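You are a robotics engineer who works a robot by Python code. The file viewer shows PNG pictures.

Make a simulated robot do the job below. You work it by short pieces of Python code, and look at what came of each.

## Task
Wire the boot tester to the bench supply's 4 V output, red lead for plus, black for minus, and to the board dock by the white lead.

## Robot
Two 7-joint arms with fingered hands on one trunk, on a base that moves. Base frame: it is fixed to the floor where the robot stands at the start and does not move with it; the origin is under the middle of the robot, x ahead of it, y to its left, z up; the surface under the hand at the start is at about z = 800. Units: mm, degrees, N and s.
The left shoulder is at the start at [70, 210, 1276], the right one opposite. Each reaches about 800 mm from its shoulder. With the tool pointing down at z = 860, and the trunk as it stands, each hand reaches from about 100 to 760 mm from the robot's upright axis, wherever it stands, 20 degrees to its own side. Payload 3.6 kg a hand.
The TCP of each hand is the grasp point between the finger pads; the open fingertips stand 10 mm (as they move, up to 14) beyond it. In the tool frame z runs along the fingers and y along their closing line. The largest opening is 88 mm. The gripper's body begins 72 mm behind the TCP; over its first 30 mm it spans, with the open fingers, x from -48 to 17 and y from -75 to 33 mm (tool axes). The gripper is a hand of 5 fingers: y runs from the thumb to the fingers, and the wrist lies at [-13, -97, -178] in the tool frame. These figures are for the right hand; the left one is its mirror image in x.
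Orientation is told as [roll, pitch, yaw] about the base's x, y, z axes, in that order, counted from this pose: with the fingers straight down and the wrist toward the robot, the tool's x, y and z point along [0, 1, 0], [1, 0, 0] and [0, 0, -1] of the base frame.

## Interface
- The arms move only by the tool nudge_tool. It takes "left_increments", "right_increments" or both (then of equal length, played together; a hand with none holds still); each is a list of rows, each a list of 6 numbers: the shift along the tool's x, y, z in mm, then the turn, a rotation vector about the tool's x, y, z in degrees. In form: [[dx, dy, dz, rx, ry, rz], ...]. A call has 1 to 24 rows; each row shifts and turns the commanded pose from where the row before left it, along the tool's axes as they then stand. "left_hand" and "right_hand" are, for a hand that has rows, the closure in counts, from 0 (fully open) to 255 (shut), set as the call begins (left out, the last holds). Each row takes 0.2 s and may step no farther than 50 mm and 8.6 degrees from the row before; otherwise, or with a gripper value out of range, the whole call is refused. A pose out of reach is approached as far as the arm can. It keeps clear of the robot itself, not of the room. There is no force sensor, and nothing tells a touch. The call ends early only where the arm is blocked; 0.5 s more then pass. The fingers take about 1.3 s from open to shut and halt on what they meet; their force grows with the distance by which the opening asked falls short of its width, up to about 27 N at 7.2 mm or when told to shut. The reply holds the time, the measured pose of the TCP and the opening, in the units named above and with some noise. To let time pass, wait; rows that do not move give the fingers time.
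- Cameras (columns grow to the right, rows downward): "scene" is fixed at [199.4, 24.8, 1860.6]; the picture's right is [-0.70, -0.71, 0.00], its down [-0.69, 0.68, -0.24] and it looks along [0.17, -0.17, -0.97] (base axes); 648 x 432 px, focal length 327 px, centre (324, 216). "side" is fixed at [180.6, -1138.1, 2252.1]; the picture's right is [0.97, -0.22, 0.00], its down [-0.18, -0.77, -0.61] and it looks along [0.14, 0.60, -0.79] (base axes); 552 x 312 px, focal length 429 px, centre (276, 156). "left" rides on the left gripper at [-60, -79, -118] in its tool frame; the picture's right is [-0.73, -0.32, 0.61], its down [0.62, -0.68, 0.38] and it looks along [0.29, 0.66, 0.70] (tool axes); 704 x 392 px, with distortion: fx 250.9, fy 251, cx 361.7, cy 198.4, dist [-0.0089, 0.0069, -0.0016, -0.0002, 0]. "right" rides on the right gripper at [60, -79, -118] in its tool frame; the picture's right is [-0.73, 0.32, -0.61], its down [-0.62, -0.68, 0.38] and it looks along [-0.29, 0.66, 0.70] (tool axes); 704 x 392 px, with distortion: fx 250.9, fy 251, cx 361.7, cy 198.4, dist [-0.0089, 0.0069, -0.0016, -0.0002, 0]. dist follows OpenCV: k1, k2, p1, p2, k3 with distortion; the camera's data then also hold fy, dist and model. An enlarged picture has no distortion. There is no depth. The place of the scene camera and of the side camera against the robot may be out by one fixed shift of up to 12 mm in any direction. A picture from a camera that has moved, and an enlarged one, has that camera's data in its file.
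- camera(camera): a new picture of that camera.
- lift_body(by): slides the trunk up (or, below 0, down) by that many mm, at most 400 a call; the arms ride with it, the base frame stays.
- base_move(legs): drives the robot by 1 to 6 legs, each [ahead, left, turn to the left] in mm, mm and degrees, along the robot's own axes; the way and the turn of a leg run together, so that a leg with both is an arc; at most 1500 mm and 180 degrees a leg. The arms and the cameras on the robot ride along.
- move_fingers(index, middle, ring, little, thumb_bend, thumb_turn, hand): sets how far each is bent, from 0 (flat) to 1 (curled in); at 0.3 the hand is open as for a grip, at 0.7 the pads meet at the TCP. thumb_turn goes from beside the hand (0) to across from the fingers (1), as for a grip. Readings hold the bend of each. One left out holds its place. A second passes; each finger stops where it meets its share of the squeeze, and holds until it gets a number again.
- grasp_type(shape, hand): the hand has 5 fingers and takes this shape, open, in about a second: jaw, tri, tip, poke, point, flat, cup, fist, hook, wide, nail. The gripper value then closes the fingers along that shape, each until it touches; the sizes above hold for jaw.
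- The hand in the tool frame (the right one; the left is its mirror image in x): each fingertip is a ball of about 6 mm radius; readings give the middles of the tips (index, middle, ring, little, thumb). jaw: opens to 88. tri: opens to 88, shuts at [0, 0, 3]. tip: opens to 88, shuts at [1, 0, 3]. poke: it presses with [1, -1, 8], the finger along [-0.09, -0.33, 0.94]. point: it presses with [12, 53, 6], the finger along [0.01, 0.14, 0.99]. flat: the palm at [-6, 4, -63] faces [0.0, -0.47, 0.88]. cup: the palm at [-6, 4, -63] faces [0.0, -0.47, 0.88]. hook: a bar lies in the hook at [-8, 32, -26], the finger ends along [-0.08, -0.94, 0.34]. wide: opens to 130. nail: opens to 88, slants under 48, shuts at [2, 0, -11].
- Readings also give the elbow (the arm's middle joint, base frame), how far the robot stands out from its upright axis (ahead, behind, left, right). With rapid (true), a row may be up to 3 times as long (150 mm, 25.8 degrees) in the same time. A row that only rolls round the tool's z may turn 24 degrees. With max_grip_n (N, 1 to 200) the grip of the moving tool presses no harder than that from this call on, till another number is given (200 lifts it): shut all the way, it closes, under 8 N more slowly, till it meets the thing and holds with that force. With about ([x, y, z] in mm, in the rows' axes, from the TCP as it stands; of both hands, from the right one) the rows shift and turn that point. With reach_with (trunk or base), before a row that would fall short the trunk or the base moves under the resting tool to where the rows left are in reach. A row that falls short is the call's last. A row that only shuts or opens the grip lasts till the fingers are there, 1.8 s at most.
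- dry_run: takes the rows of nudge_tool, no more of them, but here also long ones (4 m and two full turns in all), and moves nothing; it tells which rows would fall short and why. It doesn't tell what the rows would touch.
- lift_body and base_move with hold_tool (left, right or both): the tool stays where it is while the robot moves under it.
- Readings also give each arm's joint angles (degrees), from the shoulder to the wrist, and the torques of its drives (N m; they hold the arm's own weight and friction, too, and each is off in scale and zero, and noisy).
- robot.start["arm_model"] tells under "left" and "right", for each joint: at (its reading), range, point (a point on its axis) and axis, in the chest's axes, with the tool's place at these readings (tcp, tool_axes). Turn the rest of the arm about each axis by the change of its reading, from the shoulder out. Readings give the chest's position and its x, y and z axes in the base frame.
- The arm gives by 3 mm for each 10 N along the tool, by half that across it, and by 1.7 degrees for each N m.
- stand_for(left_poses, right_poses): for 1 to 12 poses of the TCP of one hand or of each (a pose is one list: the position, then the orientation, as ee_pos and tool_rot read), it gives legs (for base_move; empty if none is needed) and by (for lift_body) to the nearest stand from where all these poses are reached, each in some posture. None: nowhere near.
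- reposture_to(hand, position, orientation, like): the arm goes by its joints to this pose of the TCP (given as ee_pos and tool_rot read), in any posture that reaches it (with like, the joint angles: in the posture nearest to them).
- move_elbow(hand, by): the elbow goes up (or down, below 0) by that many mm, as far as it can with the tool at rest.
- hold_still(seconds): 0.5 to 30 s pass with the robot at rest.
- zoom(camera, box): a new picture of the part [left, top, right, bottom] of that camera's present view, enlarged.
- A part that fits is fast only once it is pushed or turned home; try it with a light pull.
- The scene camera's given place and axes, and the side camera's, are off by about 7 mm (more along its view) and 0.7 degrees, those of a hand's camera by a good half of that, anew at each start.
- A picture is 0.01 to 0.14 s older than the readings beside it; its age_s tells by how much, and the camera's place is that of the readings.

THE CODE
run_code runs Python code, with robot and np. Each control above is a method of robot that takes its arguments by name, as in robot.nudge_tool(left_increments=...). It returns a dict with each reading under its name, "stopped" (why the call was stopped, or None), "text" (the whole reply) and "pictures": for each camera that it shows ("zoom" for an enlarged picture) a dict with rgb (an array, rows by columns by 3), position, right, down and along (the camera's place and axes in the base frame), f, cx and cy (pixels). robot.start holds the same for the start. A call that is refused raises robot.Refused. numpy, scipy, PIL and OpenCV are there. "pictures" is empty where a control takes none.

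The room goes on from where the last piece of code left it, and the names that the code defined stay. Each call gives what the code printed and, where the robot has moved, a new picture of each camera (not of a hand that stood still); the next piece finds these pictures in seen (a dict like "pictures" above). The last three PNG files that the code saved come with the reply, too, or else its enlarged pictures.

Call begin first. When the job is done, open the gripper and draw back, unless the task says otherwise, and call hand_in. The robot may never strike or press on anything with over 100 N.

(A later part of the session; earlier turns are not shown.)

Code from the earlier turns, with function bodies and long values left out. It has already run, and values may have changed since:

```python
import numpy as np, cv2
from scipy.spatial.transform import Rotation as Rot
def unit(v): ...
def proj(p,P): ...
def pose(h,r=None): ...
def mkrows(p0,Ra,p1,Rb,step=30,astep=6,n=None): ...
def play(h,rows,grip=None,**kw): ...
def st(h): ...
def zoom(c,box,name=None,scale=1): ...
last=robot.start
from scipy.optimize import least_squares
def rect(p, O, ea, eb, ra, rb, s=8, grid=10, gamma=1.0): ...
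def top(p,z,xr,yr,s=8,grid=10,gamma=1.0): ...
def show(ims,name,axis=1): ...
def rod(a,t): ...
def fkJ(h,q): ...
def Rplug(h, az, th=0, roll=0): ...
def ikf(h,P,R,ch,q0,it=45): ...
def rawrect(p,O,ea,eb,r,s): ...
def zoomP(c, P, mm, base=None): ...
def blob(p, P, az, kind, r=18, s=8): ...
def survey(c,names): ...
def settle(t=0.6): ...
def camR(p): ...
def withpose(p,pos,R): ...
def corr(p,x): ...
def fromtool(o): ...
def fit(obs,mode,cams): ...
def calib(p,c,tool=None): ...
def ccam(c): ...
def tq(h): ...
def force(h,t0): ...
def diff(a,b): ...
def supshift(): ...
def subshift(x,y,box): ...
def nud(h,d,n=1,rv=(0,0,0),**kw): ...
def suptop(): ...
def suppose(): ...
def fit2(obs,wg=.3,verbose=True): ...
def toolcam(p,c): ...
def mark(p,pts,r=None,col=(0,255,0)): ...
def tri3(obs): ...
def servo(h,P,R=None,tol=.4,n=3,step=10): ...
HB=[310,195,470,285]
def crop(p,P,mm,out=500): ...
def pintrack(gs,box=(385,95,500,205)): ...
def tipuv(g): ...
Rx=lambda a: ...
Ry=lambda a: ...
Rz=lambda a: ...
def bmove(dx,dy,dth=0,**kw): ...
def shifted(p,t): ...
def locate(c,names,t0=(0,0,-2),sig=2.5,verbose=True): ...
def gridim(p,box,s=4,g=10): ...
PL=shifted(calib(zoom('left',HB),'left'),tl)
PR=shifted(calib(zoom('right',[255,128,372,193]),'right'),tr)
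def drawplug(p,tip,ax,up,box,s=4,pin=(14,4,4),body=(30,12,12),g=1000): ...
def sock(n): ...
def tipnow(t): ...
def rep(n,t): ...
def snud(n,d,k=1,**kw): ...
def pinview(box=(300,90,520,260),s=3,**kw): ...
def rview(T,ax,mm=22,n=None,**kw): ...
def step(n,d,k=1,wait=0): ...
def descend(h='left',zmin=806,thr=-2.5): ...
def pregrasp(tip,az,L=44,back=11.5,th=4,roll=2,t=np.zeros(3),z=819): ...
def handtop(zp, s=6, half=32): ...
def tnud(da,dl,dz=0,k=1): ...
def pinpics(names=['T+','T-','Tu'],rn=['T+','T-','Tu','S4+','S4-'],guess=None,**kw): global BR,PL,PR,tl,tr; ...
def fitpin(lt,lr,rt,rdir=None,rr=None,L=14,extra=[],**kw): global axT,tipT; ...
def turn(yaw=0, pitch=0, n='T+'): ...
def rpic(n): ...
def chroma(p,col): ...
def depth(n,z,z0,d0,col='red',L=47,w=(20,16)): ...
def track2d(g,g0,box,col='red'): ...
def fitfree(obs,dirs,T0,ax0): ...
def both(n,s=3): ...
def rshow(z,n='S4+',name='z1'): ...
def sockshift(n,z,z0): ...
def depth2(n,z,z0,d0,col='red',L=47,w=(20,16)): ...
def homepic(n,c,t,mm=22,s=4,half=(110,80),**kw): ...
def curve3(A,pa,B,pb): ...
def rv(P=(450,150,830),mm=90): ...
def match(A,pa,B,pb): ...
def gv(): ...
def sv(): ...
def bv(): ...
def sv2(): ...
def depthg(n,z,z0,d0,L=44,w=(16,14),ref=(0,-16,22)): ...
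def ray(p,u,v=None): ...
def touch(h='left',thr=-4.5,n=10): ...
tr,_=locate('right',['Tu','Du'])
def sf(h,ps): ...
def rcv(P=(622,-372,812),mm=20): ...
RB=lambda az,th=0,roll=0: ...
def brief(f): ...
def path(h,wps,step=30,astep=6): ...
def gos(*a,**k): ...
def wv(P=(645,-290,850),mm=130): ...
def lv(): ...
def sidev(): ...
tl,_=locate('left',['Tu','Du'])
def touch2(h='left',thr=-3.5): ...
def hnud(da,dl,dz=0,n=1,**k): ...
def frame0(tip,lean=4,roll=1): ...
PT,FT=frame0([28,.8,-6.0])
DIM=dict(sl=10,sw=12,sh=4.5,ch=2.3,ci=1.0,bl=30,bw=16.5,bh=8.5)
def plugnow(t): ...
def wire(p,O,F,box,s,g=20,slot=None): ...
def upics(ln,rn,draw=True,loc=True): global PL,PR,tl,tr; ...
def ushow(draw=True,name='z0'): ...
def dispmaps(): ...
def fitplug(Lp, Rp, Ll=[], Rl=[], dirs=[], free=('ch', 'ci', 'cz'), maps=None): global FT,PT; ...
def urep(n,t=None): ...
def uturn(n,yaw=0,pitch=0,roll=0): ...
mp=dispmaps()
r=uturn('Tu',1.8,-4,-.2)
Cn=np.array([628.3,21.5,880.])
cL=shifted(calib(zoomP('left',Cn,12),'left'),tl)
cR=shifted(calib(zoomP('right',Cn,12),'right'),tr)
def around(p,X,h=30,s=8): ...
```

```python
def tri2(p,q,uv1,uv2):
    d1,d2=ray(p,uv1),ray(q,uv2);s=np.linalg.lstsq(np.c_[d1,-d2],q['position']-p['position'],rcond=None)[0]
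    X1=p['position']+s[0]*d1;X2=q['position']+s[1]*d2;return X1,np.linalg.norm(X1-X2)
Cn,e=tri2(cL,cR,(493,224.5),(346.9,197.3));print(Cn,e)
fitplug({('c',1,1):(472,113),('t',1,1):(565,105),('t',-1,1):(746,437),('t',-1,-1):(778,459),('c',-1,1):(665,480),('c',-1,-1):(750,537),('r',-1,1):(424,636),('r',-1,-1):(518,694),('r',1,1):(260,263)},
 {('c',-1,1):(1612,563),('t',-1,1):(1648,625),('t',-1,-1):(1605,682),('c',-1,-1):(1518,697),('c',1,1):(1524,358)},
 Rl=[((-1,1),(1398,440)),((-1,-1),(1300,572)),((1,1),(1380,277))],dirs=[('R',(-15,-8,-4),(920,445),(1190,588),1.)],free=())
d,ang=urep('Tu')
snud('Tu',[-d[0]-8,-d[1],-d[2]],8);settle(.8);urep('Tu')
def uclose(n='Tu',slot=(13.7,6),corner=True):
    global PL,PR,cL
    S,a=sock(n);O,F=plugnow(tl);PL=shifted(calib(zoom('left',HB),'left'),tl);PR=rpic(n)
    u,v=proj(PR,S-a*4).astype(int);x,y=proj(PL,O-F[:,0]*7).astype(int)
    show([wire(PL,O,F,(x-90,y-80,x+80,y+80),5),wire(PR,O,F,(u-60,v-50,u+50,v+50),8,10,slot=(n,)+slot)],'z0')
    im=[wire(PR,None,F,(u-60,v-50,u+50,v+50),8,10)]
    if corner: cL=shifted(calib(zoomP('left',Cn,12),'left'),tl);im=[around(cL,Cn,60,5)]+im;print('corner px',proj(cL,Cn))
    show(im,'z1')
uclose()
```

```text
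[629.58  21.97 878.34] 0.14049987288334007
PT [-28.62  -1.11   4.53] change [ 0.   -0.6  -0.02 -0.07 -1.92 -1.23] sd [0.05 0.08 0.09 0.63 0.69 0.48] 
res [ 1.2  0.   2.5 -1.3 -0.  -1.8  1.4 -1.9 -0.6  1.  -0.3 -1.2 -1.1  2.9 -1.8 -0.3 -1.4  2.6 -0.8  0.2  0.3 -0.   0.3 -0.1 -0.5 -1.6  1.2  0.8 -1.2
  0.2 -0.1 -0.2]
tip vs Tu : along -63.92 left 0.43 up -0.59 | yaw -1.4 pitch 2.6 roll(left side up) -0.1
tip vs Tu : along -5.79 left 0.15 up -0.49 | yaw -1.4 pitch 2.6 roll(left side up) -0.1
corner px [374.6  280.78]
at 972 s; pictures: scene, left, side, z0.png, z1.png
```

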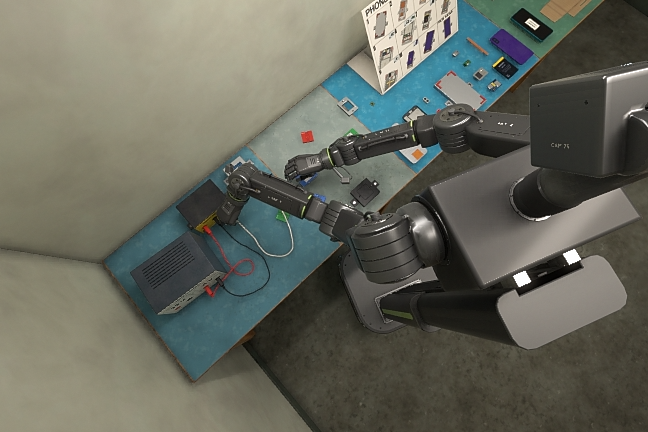

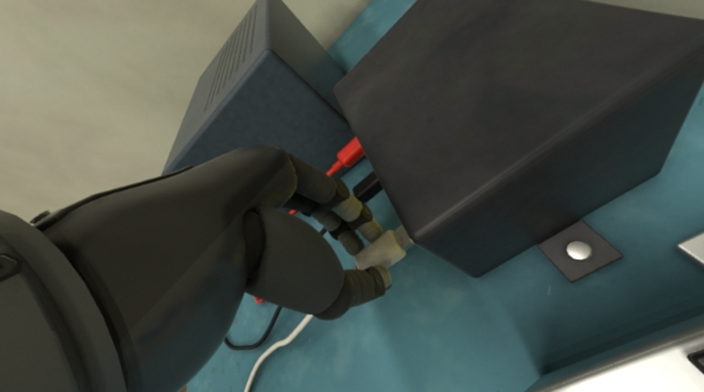

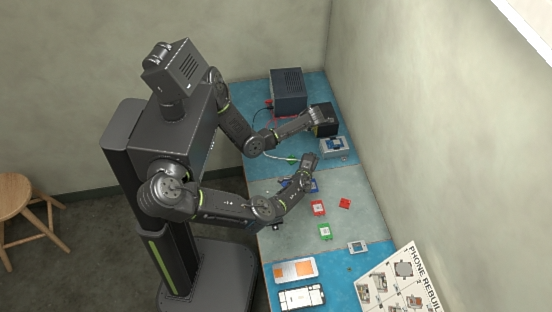

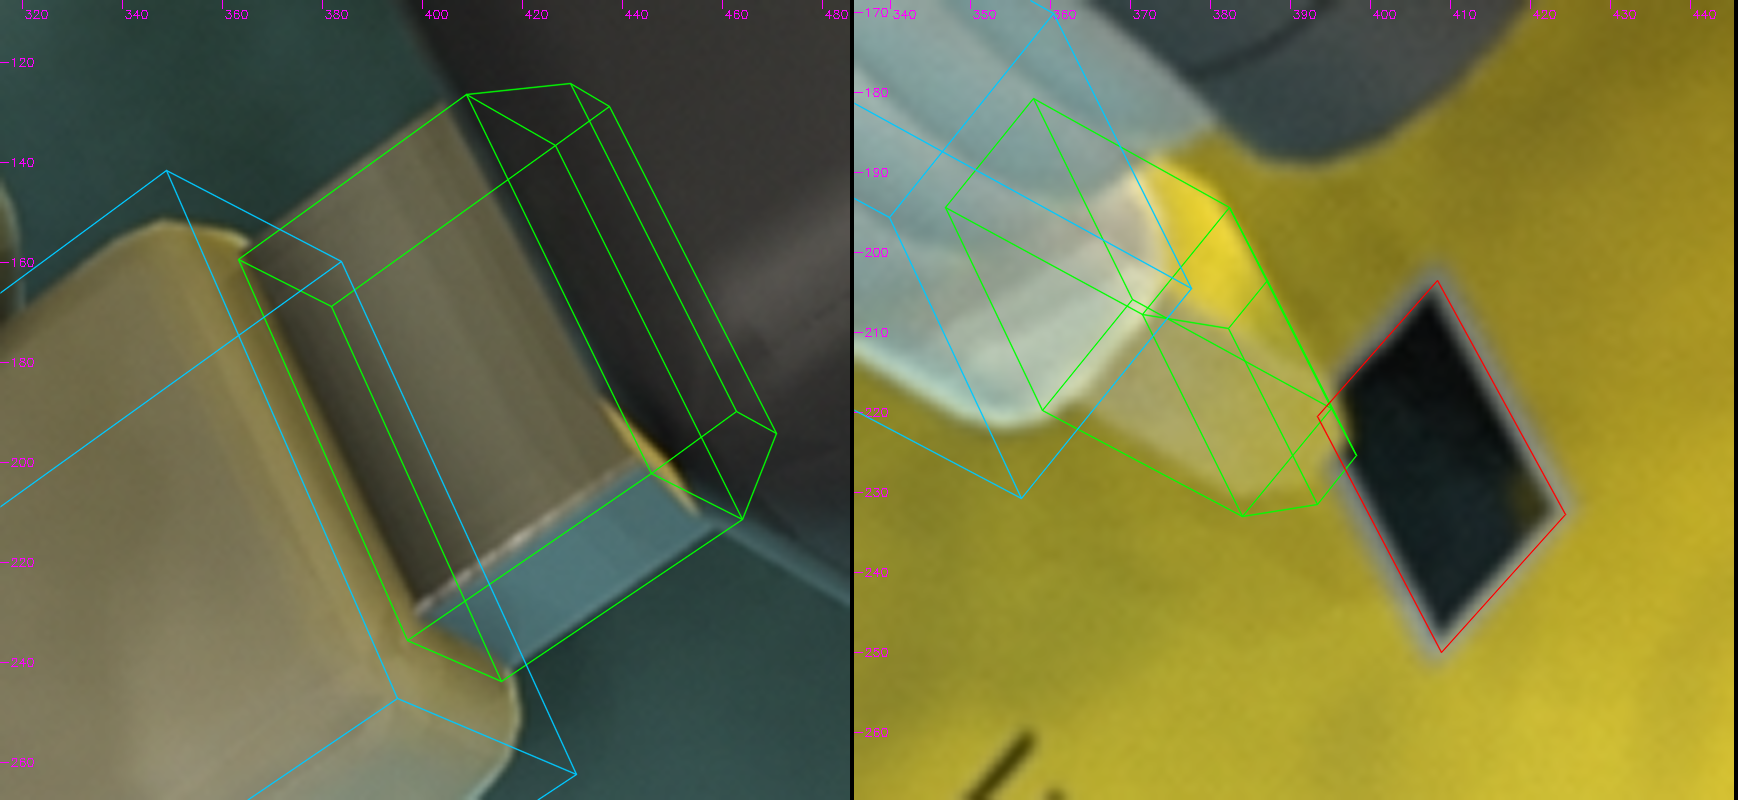

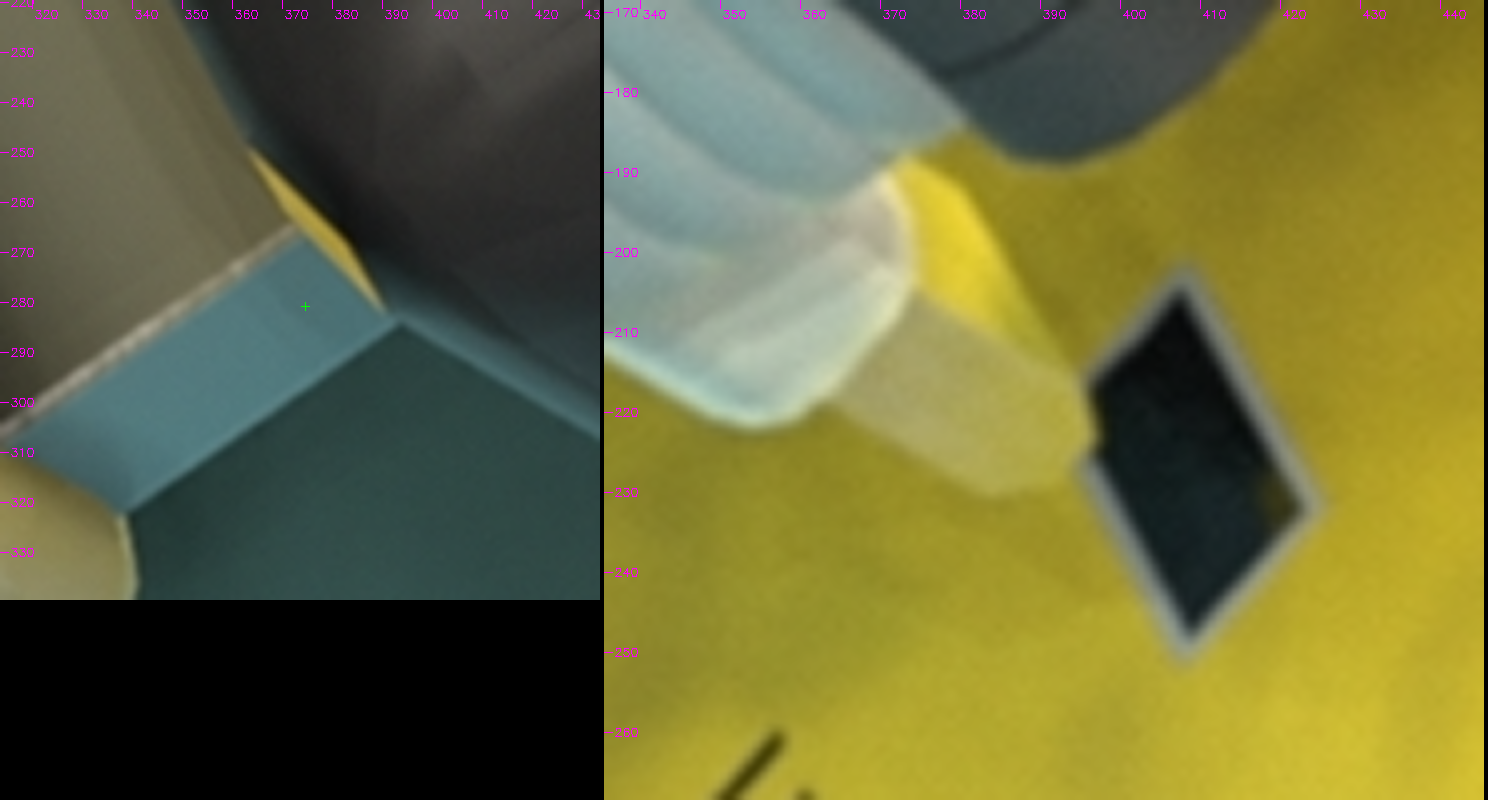

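```python
def closemaps(n):
    S,a=sock(n);O,F=plugnow(tl);u,v=proj(PR,S-a*4).astype(int);x,y=proj(PL,O-F[:,0]*7).astype(int)
    return (lambda q:(np.array(q,float)+.5)/5-.5+[x-90,y-80]),(lambda q:(np.array(q,float)-[854,0]+.5)/8-.5+[u-60,v-50])
def joint(n,marks,Lp,Rp,Ll=[],Rl=[],maps=None):
    global tl,PT,PL
    mL,mR=maps or closemaps(n);P,R=pose('left');D=DIM
    def res(x):
        O=P+tl+x[:3]+R@(PT+x[3:6]);F=R@FT;o=[];pl=shifted(PL,x[:3])
        def pt(k):
            s,a,b=k;w,h=(D['sw']-2*D['ci'],D['sh']-2*D['cz']) if s=='t' else (D['sw']-.4,D['sh']-.3)
            return O+F@[{'t':-.1,'c':-D['ch'],'r':-D['sl']+.3}[s],a*w/2,b*h/2]
        for p,X,uv in marks: o+=list((proj(shifted(p,x[:3]),X)-uv)*np.linalg.norm(X-p['position'])/p['f']/.12)
        for p,m,pts,lns,sg in ((pl,mL,Lp,Ll,.2),(PR,mR,Rp,Rl,.2)):
            sc=np.linalg.norm(O-p['position'])/p['f']
            for k,q in pts.items(): o+=list((proj(p,pt(k))-m(q))*sc/sg)
            for (a,b),q in lns:
                A_,B_=proj(p,pt(('r',a,b))),proj(p,pt(('c',a,b)));e=unit(B_-A_);d=m(q)-A_;o.append((e[0]*d[1]-e[1]*d[0])*sc/sg)
        return np.r_[o,x[:3]/1.5,x[3:6]/[.5,.8,.4]]
    s=least_squares(res,np.zeros(6));tl=tl+s.x[:3];PT=PT+s.x[3:6];PL=shifted(PL,s.x[:3])
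    print('dt',s.x[:3].round(2),'dgrip',s.x[3:].round(2),'res',s.fun[:-6].round(1));return urep(n)
d,ang=joint('Tu',[(cL,Cn,np.array([383,268.5]))],{('r',-1,1):(416,611),('r',-1,-1):(512,667),('r',1,1):(251,240)},{('c',-1,-1):(1243,496),('t',-1,1):(1350,441),('c',1,1):(1211,188)},
  Ll=[((-1,1),(637,460)),((-1,-1),(705,532)),((1,1),(442,102))],Rl=[((-1,-1),(1085,402)),((-1,1),(1175,292))])
```

```text
dt [-0.85 -0.48  0.42] dgrip [-0.15  0.24 -0.14] res [ 1.1  0.3 -0.3  0.6 -1.3 -1.6 -0.1  1.1 -0.3  1.6 -0.8 -0.4 -0.9  0.2 -0.9  2.2  1.1 -0.7 -2.2]
tip vs Tu : along -6.49 left -0.10 up 0.08 | yaw -1.4 pitch 2.6 roll(left side up) -0.1
at 972 s; pictures: none, as the robot has not moved
```

```python
t0=tq('left');z0=rpic('Tu');d0=-6.5
def ucrop(z,n='Tu',s=6):
    S,a=sock(n);u,v=proj(z,S).astype(int);return cv2.resize(z['rgb'][v-55:v+35,u-70:u+25],None,fx=s,fy=s,interpolation=cv2.INTER_CUBIC)
ims=[]
for dd in (3,2.2,1.6,1.5,1.3):
    f=step('Tu',[dd,0,0],1,.5);z=rpic('Tu');D=depthg('Tu',z,z0,d0,L=15,w=(14,14));print('  depth',D);ims.append(ucrop(z))
    if f>2.5: break
show(ims[-3:],'z1')
```

```text
[597.2  47.6 848.1] F [ 0.11  0.16 -0.14] tips [ -6.9  11.5   4.8   7.3  12.    3.2   0.5 -15.    2.3]
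  depth [-3.44 -1.29  0.95]
[598.8  47.6 847.7] F [ 0.25 -0.23 -0.25] tips [ -7.   11.3   3.4   7.8  12.3   3.4   0.  -13.3   2.7]
  depth [-0.68 -0.33  0.95]
[599.3  45.6 848.3] F [ 0.44  0.   -0.28] tips [ -6.7  11.4   2.9   6.5  11.6   3.    0.2 -14.8   1.5]
  depth [-0.46  0.41  0.95]
[602.6  48.7 848.1] F [ 1.71  0.65 -0.74] tips [ -6.8  12.1   3.3   6.6  11.7   3.1   0.6 -14.1   3.1]
  depth [0.92 0.38 0.97]
[605.3  48.4 849. ] F [ 1.91 -0.22  0.5 ] tips [ -7.2  12.1   3.3   6.9  11.6   2.6   1.3 -14.9   2.9]
  depth [3.45 0.98 0.95]
at 978 s; pictures: scene, left, side, z1.png
```

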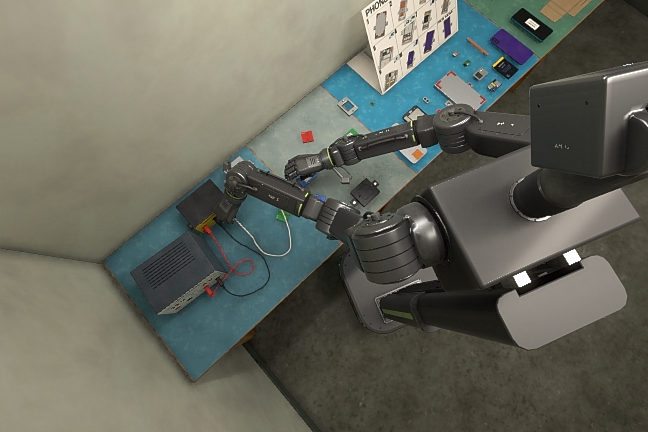

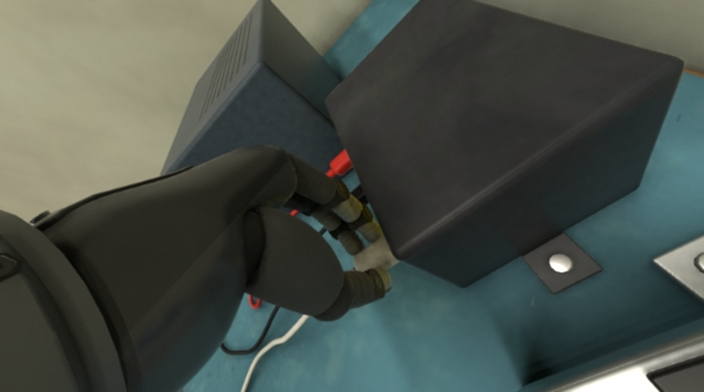

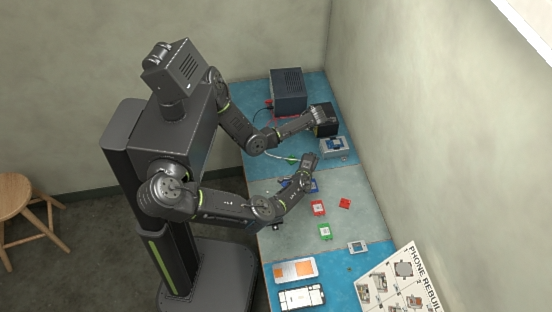

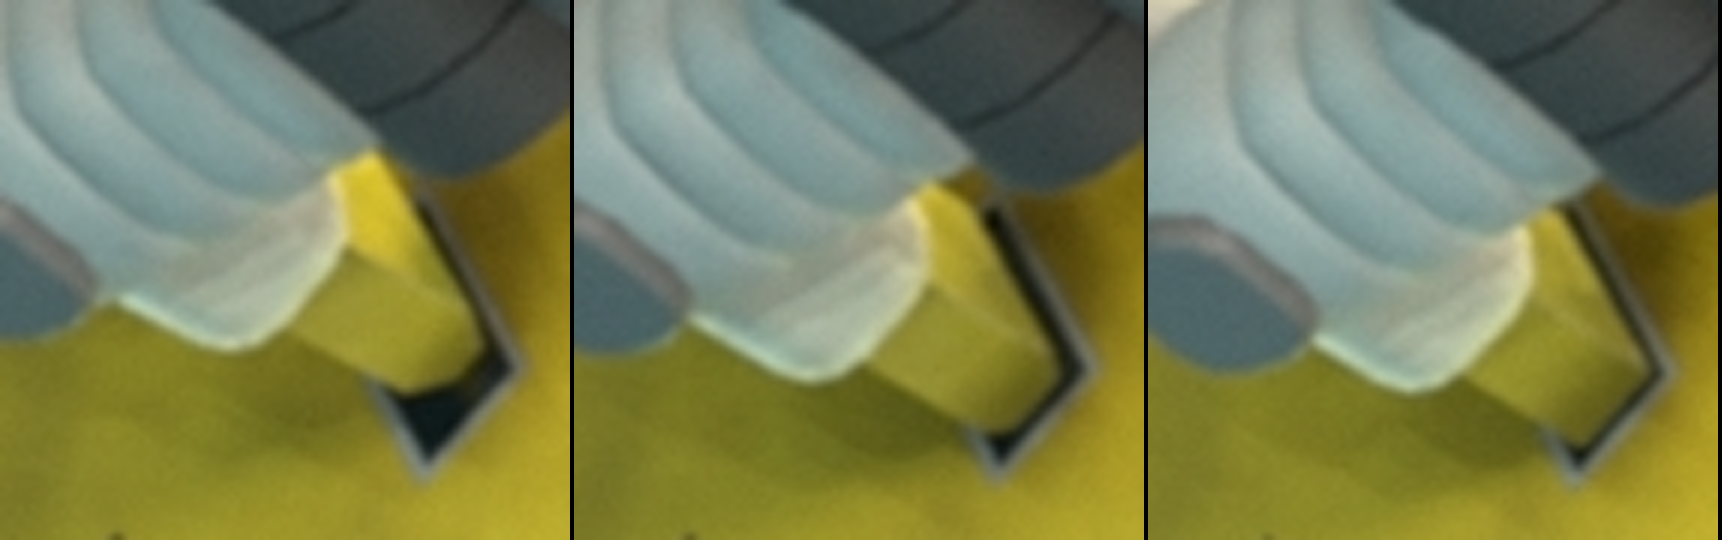

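```python
snud('Tu',[.2,0,0],2,grip=255,max_grip_n=14)
z=rpic('Tu');print('squeezed',force('left',t0),np.array(last['left_fingertips'])[[0,1,4]].ravel());ims=[ucrop(z)]
for i in range(4):
    f=step('Tu',[1.8,-.2,-.1],1);z=rpic('Tu');ims.append(ucrop(z))
    if f>14: break
ims+= [ims[-1]*0]*(6-len(ims));show([np.hstack(ims[:3]),np.hstack(ims[3:])],'z1',0)
```

```text
squeezed [0.6  0.32 0.56] [ -6.6  10.1   3.    6.6  12.6   3.    0.  -12.7   1. ]
[603.9  47.5 848.9] F [ 4.7   0.69 -0.63] tips [ -6.6  10.1   3.    6.6  12.6   3.    0.  -12.7   1. ]
[604.9  47.7 848.9] F [ 6.94 -0.05 -1.04] tips [ -6.6  10.1   3.    6.6  12.6   3.    1.3 -13.5   2.6]
[605.8  47.7 850.1] F [ 8.47  0.2  -1.27] tips [ -6.6  10.1   3.    6.6  12.6   3.    1.3 -13.5   2.6]
[607.8  47.7 849. ] F [10.3  -0.75 -1.36] tips [ -6.6  10.1   3.    6.6  12.6   3.    1.3 -13.5   2.6]
at 981 s; pictures: scene, left, side, z1.png
```

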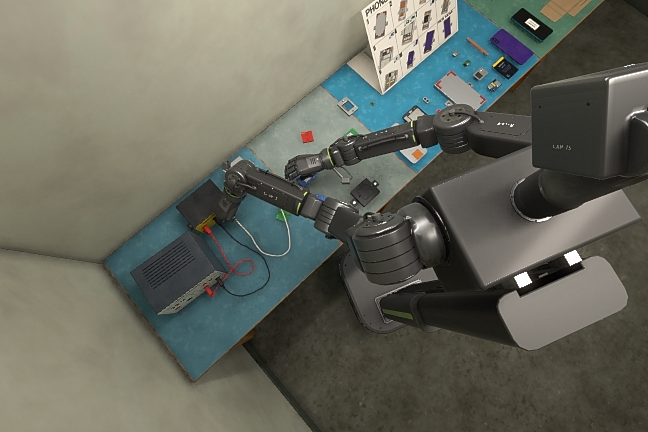

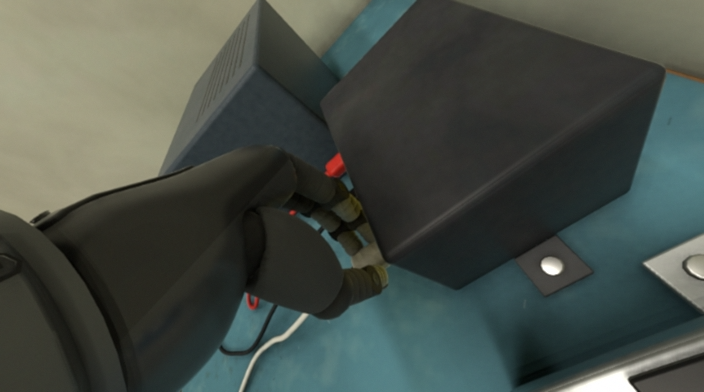

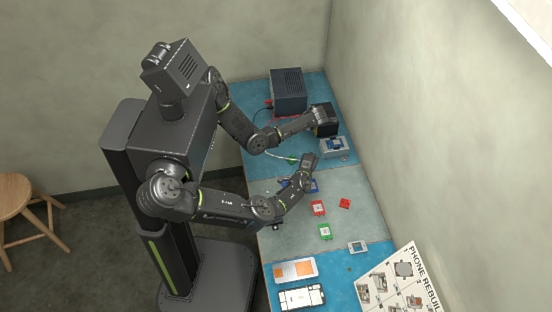

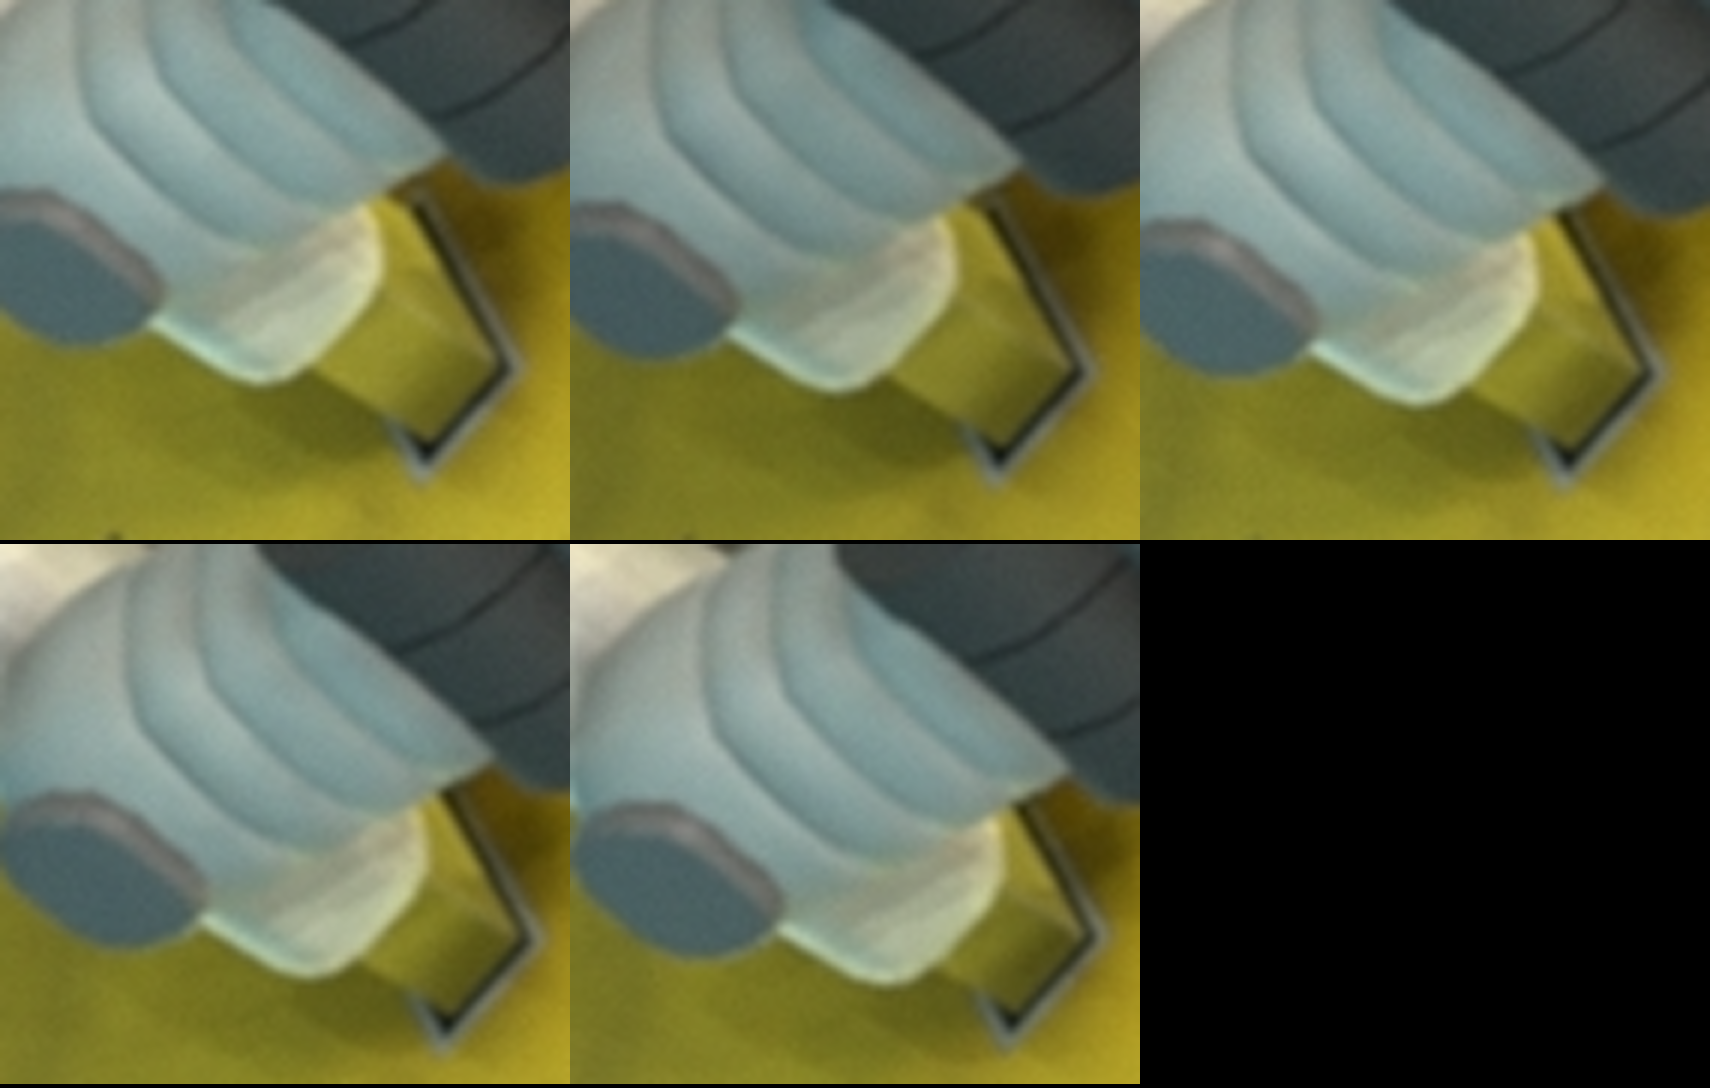

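```python
ims=[]
for i in range(6):
    f=step('Tu',[1.9,-.15,-.1],1);z=rpic('Tu');ims.append(ucrop(z))
    if f>19: break
ims+= [ims[-1]*0]*(6-len(ims));show([np.hstack(ims[:3]),np.hstack(ims[3:])],'z1',0)
```

```text
[609.   47.2 848.1] F [12.94 -0.78 -2.14] tips [ -5.9  11.3   2.3   6.7  11.2   3.2   1.3 -13.5   2.6]
[609.4  47.  847.9] F [14.01 -0.66 -2.43] tips [ -5.9  11.3   2.3   6.7  11.2   3.2   1.3 -13.5   2.6]
[613.4  47.1 849.6] F [11.54 -0.81 -2.05] tips [ -5.9  11.3   2.3   7.   10.9   2.7   1.3 -13.5   2.6]
[613.7  47.1 849.7] F [13.51 -1.62 -1.39] tips [ -5.9  11.3   2.3   7.   10.9   2.7   1.3 -13.5   2.6]
[614.1  46.3 848.2] F [16.51 -0.93 -2.41] tips [ -5.9  11.3   2.3   7.   11.7   3.7   1.6 -12.8   2. ]
[614.8  47.2 848.5] F [20.28 -1.65 -2.44] tips [ -7.6  10.9   3.2   7.   11.7   3.7   1.6 -12.8   2. ]
at 985 s; pictures: scene, left, side, z1.png
```

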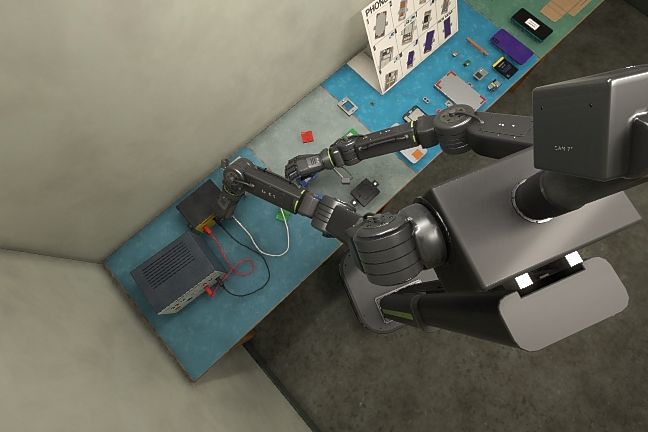

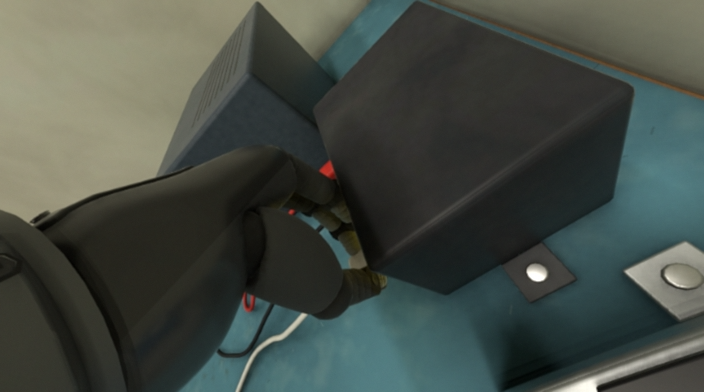

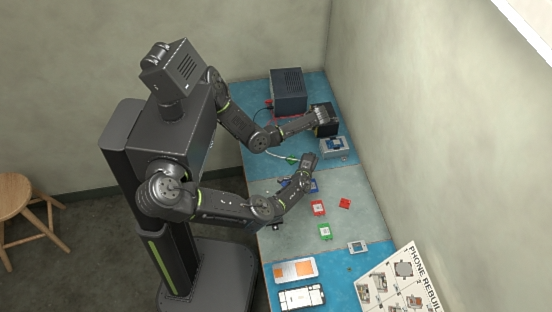

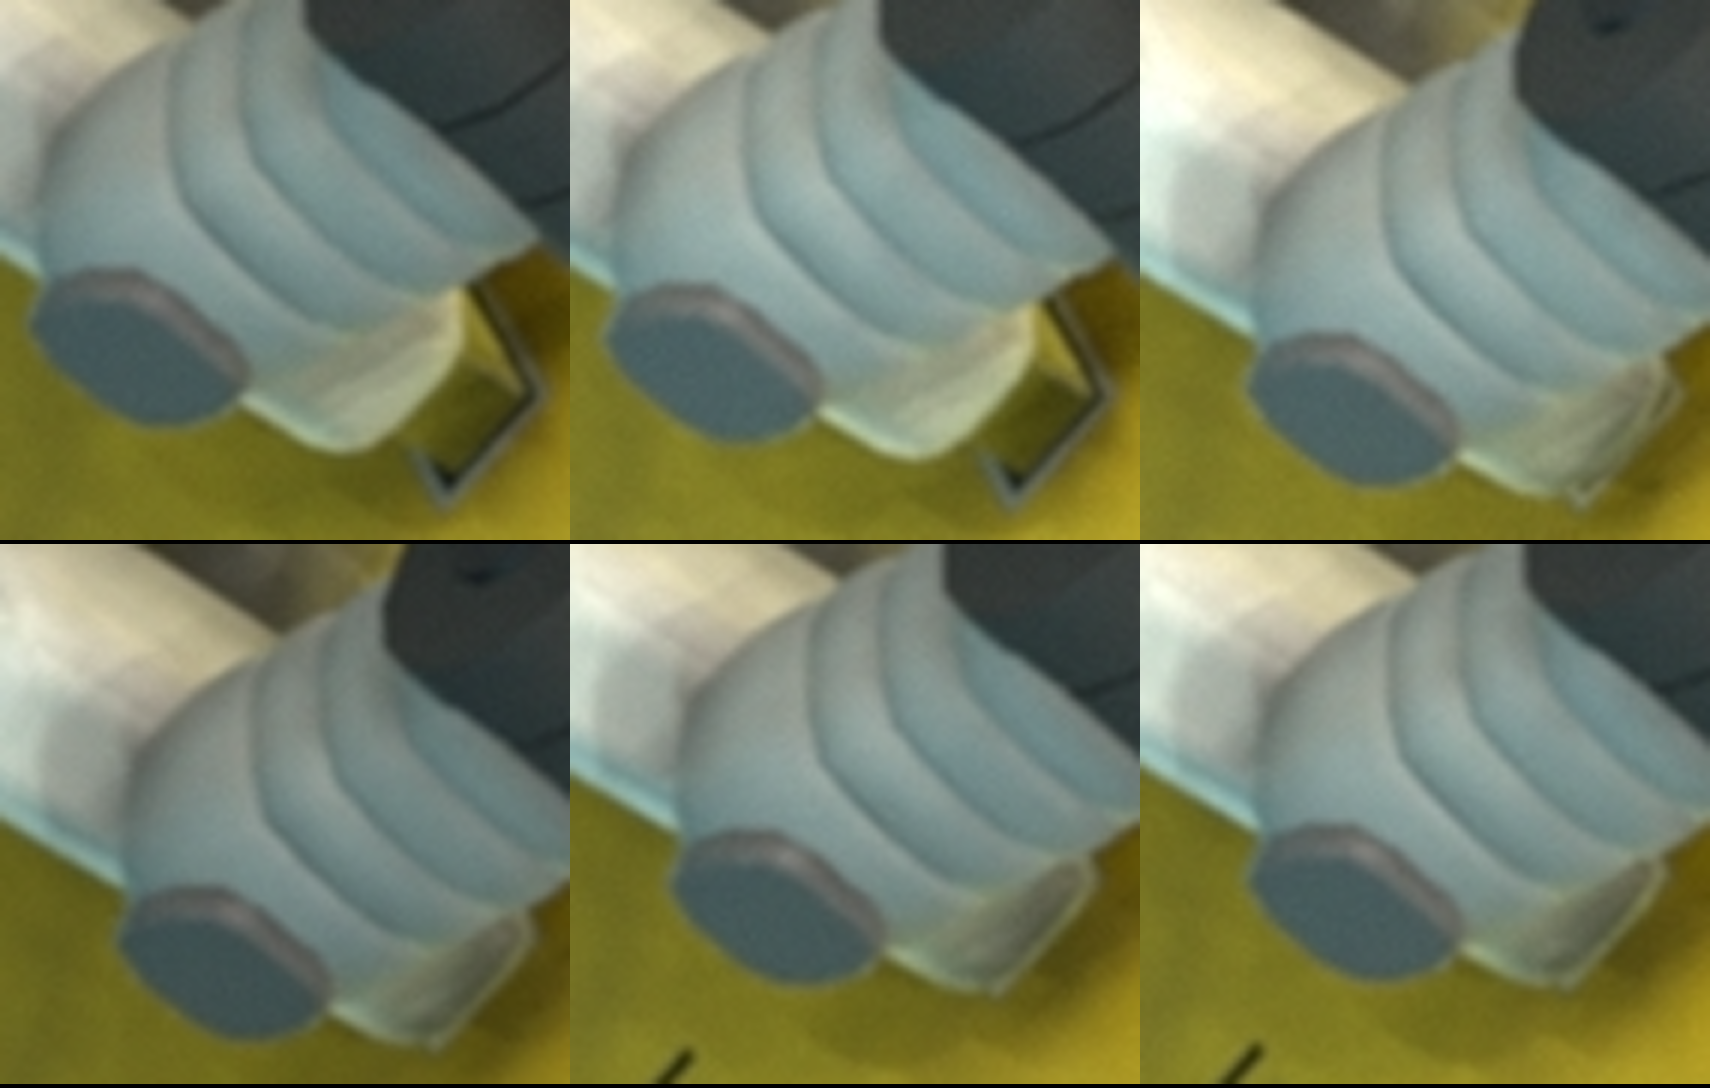

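```python
f=step('Tu',[-4,.4,.2],2,.5);f=step('Tu',[-4,.4,.2],2,.5)
snud('Tu',[-1,0,0],4,grip=221,max_grip_n=200)
print('eased',force('left',t0))
f=step('Tu',[-2.5,0,0],2,.5)
f=step('Tu',[2,0,0],2)
nud('left',[0,0,0],4,grip=192)
nud('left',[-4,0,30],4)
gos('left',[([555,25,885],Rplug('left',-15,4,3))],step=15,astep=4);settle(.5)
tr,_=locate('right',['Du'],t0=(1.2,0,0))
za=zoomP('left',np.array([615,70,842.]),50);zb=zoomP('right',np.array([615,60,842.]),30)
show([za['rgb'],zb['rgb']],'z1')
S,a=sock('Tu');Fh=np.c_[a,np.cross([0,0,1],a),[0,0,1]];zr=rpic('Tu');u,v=proj(zr,S-a*12).astype(int)
show([wire(zr,S+a*10,Fh,(u-90,v-70,u+80,v+70),6)],'z0')
```

```text
[614.1  45.6 847.6] F [12.41 -1.69 -1.11] tips [ -7.3  10.9   3.6   7.   11.7   3.7   0.3 -13.2   2. ]
[613.1  46.  848.3] F [ 4.44 -1.83 -0.69] tips [ -7.3  10.9   3.6   6.7  11.    2.3  -0.6 -12.6   2.2]
eased [-0.85 -1.76  1.87]
[610.4  46.2 847.7] F [-3.4   0.59  1.67] tips [ -7.2  12.4   2.9   7.3  11.3   2.6  -1.6 -13.8   1.5]
[611.1  45.7 849.4] F [1.25 0.03 0.89] tips [ -8.6  11.9   3.4   7.3  11.3   2.6  -0.9 -14.8   1.8]
left pos [553.8, 24.0, 887.0] rot [-4.1, -2.9, 75.1] gap 21.3 q [1.8, -2.2, 32.4, 101.6, -36.9, -80.3, 64.7] elb [214.6, -125.8, 1029.6] t 995.5
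right offset [0.59 1.04 0.62] used ['Du'] res [-0. -0.] sd [1.78 1.55 0.85]
at 996 s; pictures: scene, left, side, z1.png, z0.png
```

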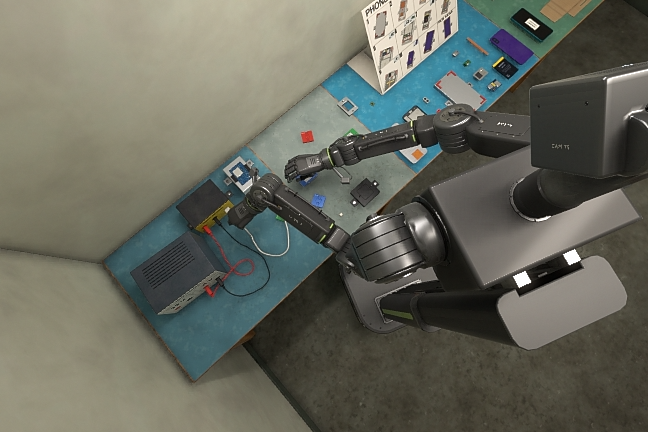

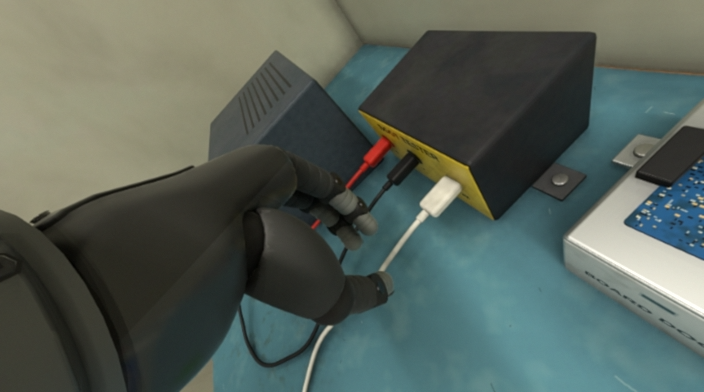

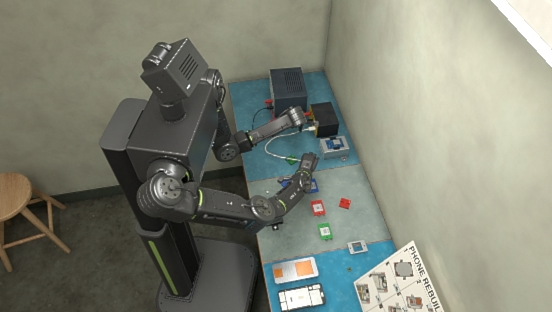

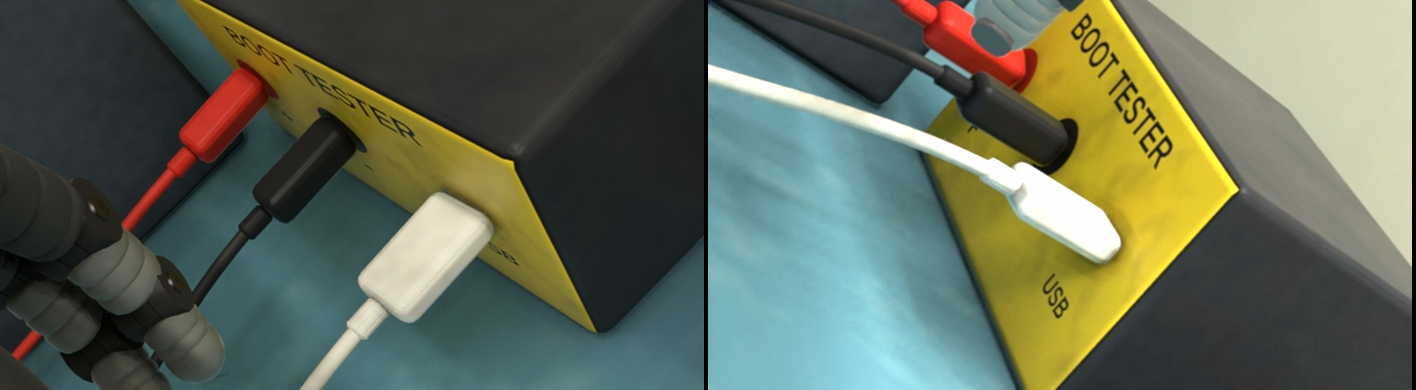

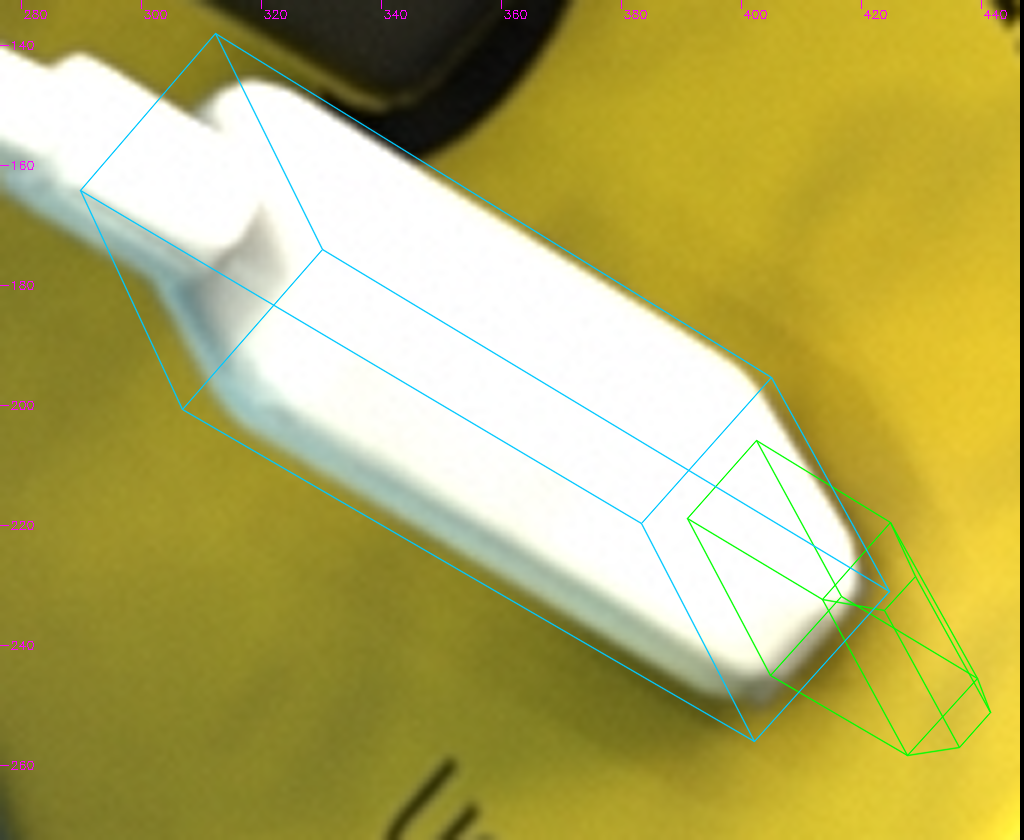

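```python
gos('right',[([490,-280,920],[0,-33,52]),([480,-370,900],[0,-33,48])],step=20,astep=4)
gos('left',[([555,-50,900],Rplug('left',-40,4,1)),([548,-112,850],Rplug('left',-55,4,1))],step=15,astep=4,grip=185);settle(.6)
z=shifted(calib(zoom('left',[320,190,520,350]),'left'),np.array([0,0,-2.]))
show([top(z,803.3,[520,590],[-160,-90],10,5,1.6)],'z0');show([zoomP('right',np.array([550,-120,805.]),25)['rgb']],'z1')
```

```text
right pos [480.6, -370.2, 901.8] rot [0.0, -33.0, 48.2] gap 18.2 q [44.7, 25.9, -91.5, 84.4, 11.1, 3.8, 36.9] elb [170.7, -684.6, 1129.4] t 998.9
left pos [549.1, -112.7, 848.6] rot [-3.6, -0.9, 35.2] gap 24.6 q [-10.5, 4.8, 8.5, 104.4, -22.0, -68.3, 55.7] elb [167.0, -77.6, 1032.4] t 1002.0
at 1003 s; pictures: scene, right, left, side, z0.png, z1.png
```

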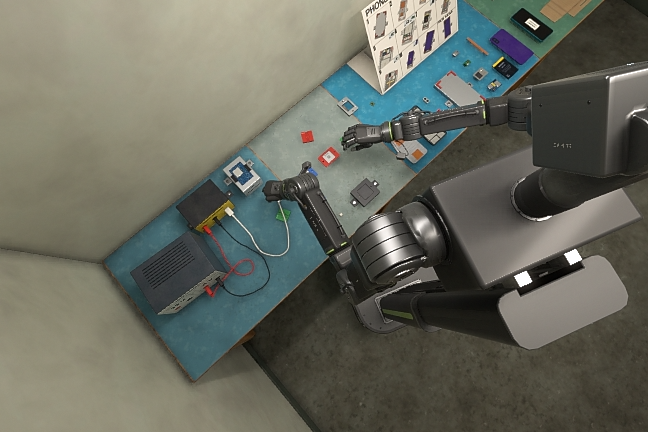

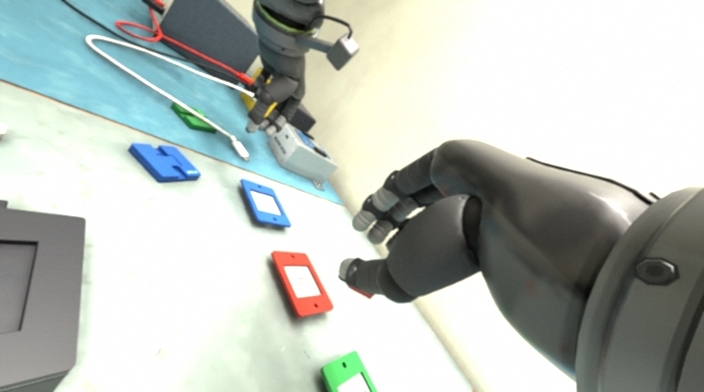

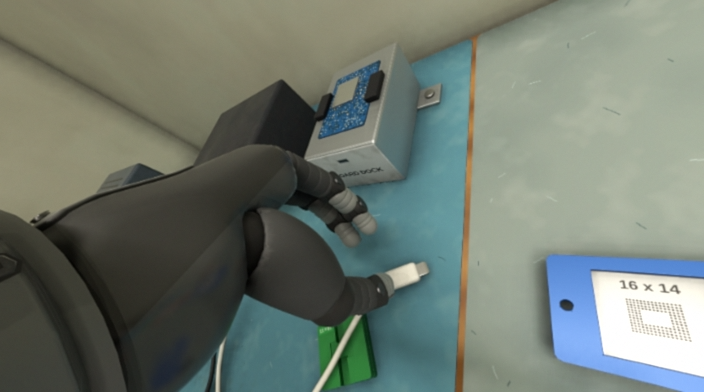

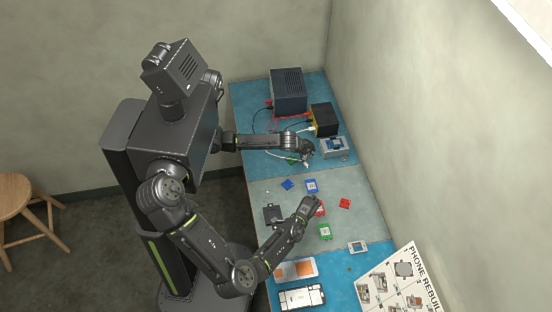

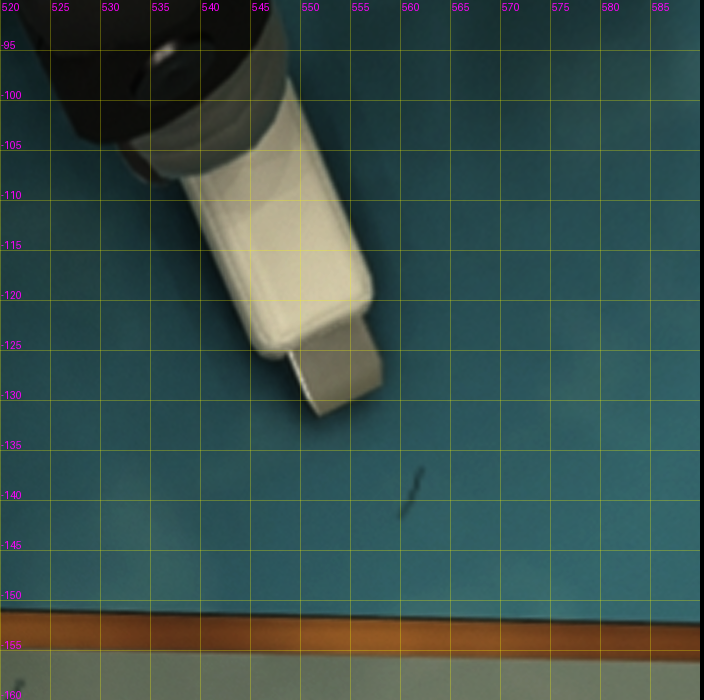

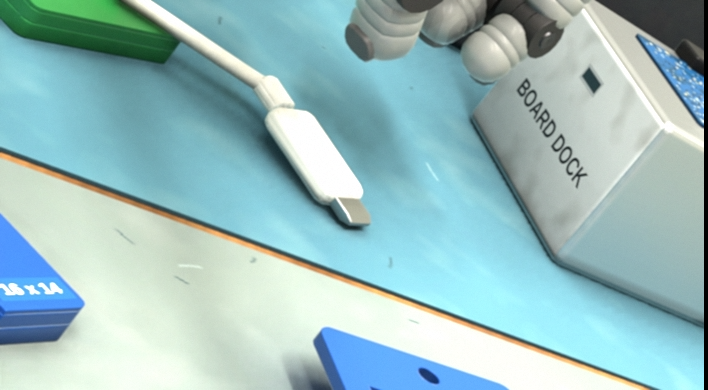

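```python
az=-67;a=np.array([np.cos(np.radians(az)),np.sin(np.radians(az)),0]);Pg=np.array([554.8,-130,0])-a*23
Rg=Rplug('left',az,2,0)
gos('left',[(Pg+[0,0,830],Rg),(Pg+[0,0,817],Rg)],step=8,astep=3,grip=180);settle(.5)
t0=touch2()
show([handtop(6.5)],'z0')
```

```text
left pos [545.1, -108.2, 817.7] rot [-1.9, -0.4, 23.0] gap 25.8 q [-13.0, 13.2, 3.8, 99.4, -13.8, -60.0, 52.4] elb [171.9, -35.4, 1038.7] t 1004.4
contact [546.8, -108.8, 810.2] [-2.36 -0.19 -5.37]
eased [546.3, -108.7, 811.1] [-2.72 -0.01 -2.02]
at 1016 s; pictures: scene, left, side, z0.png
```

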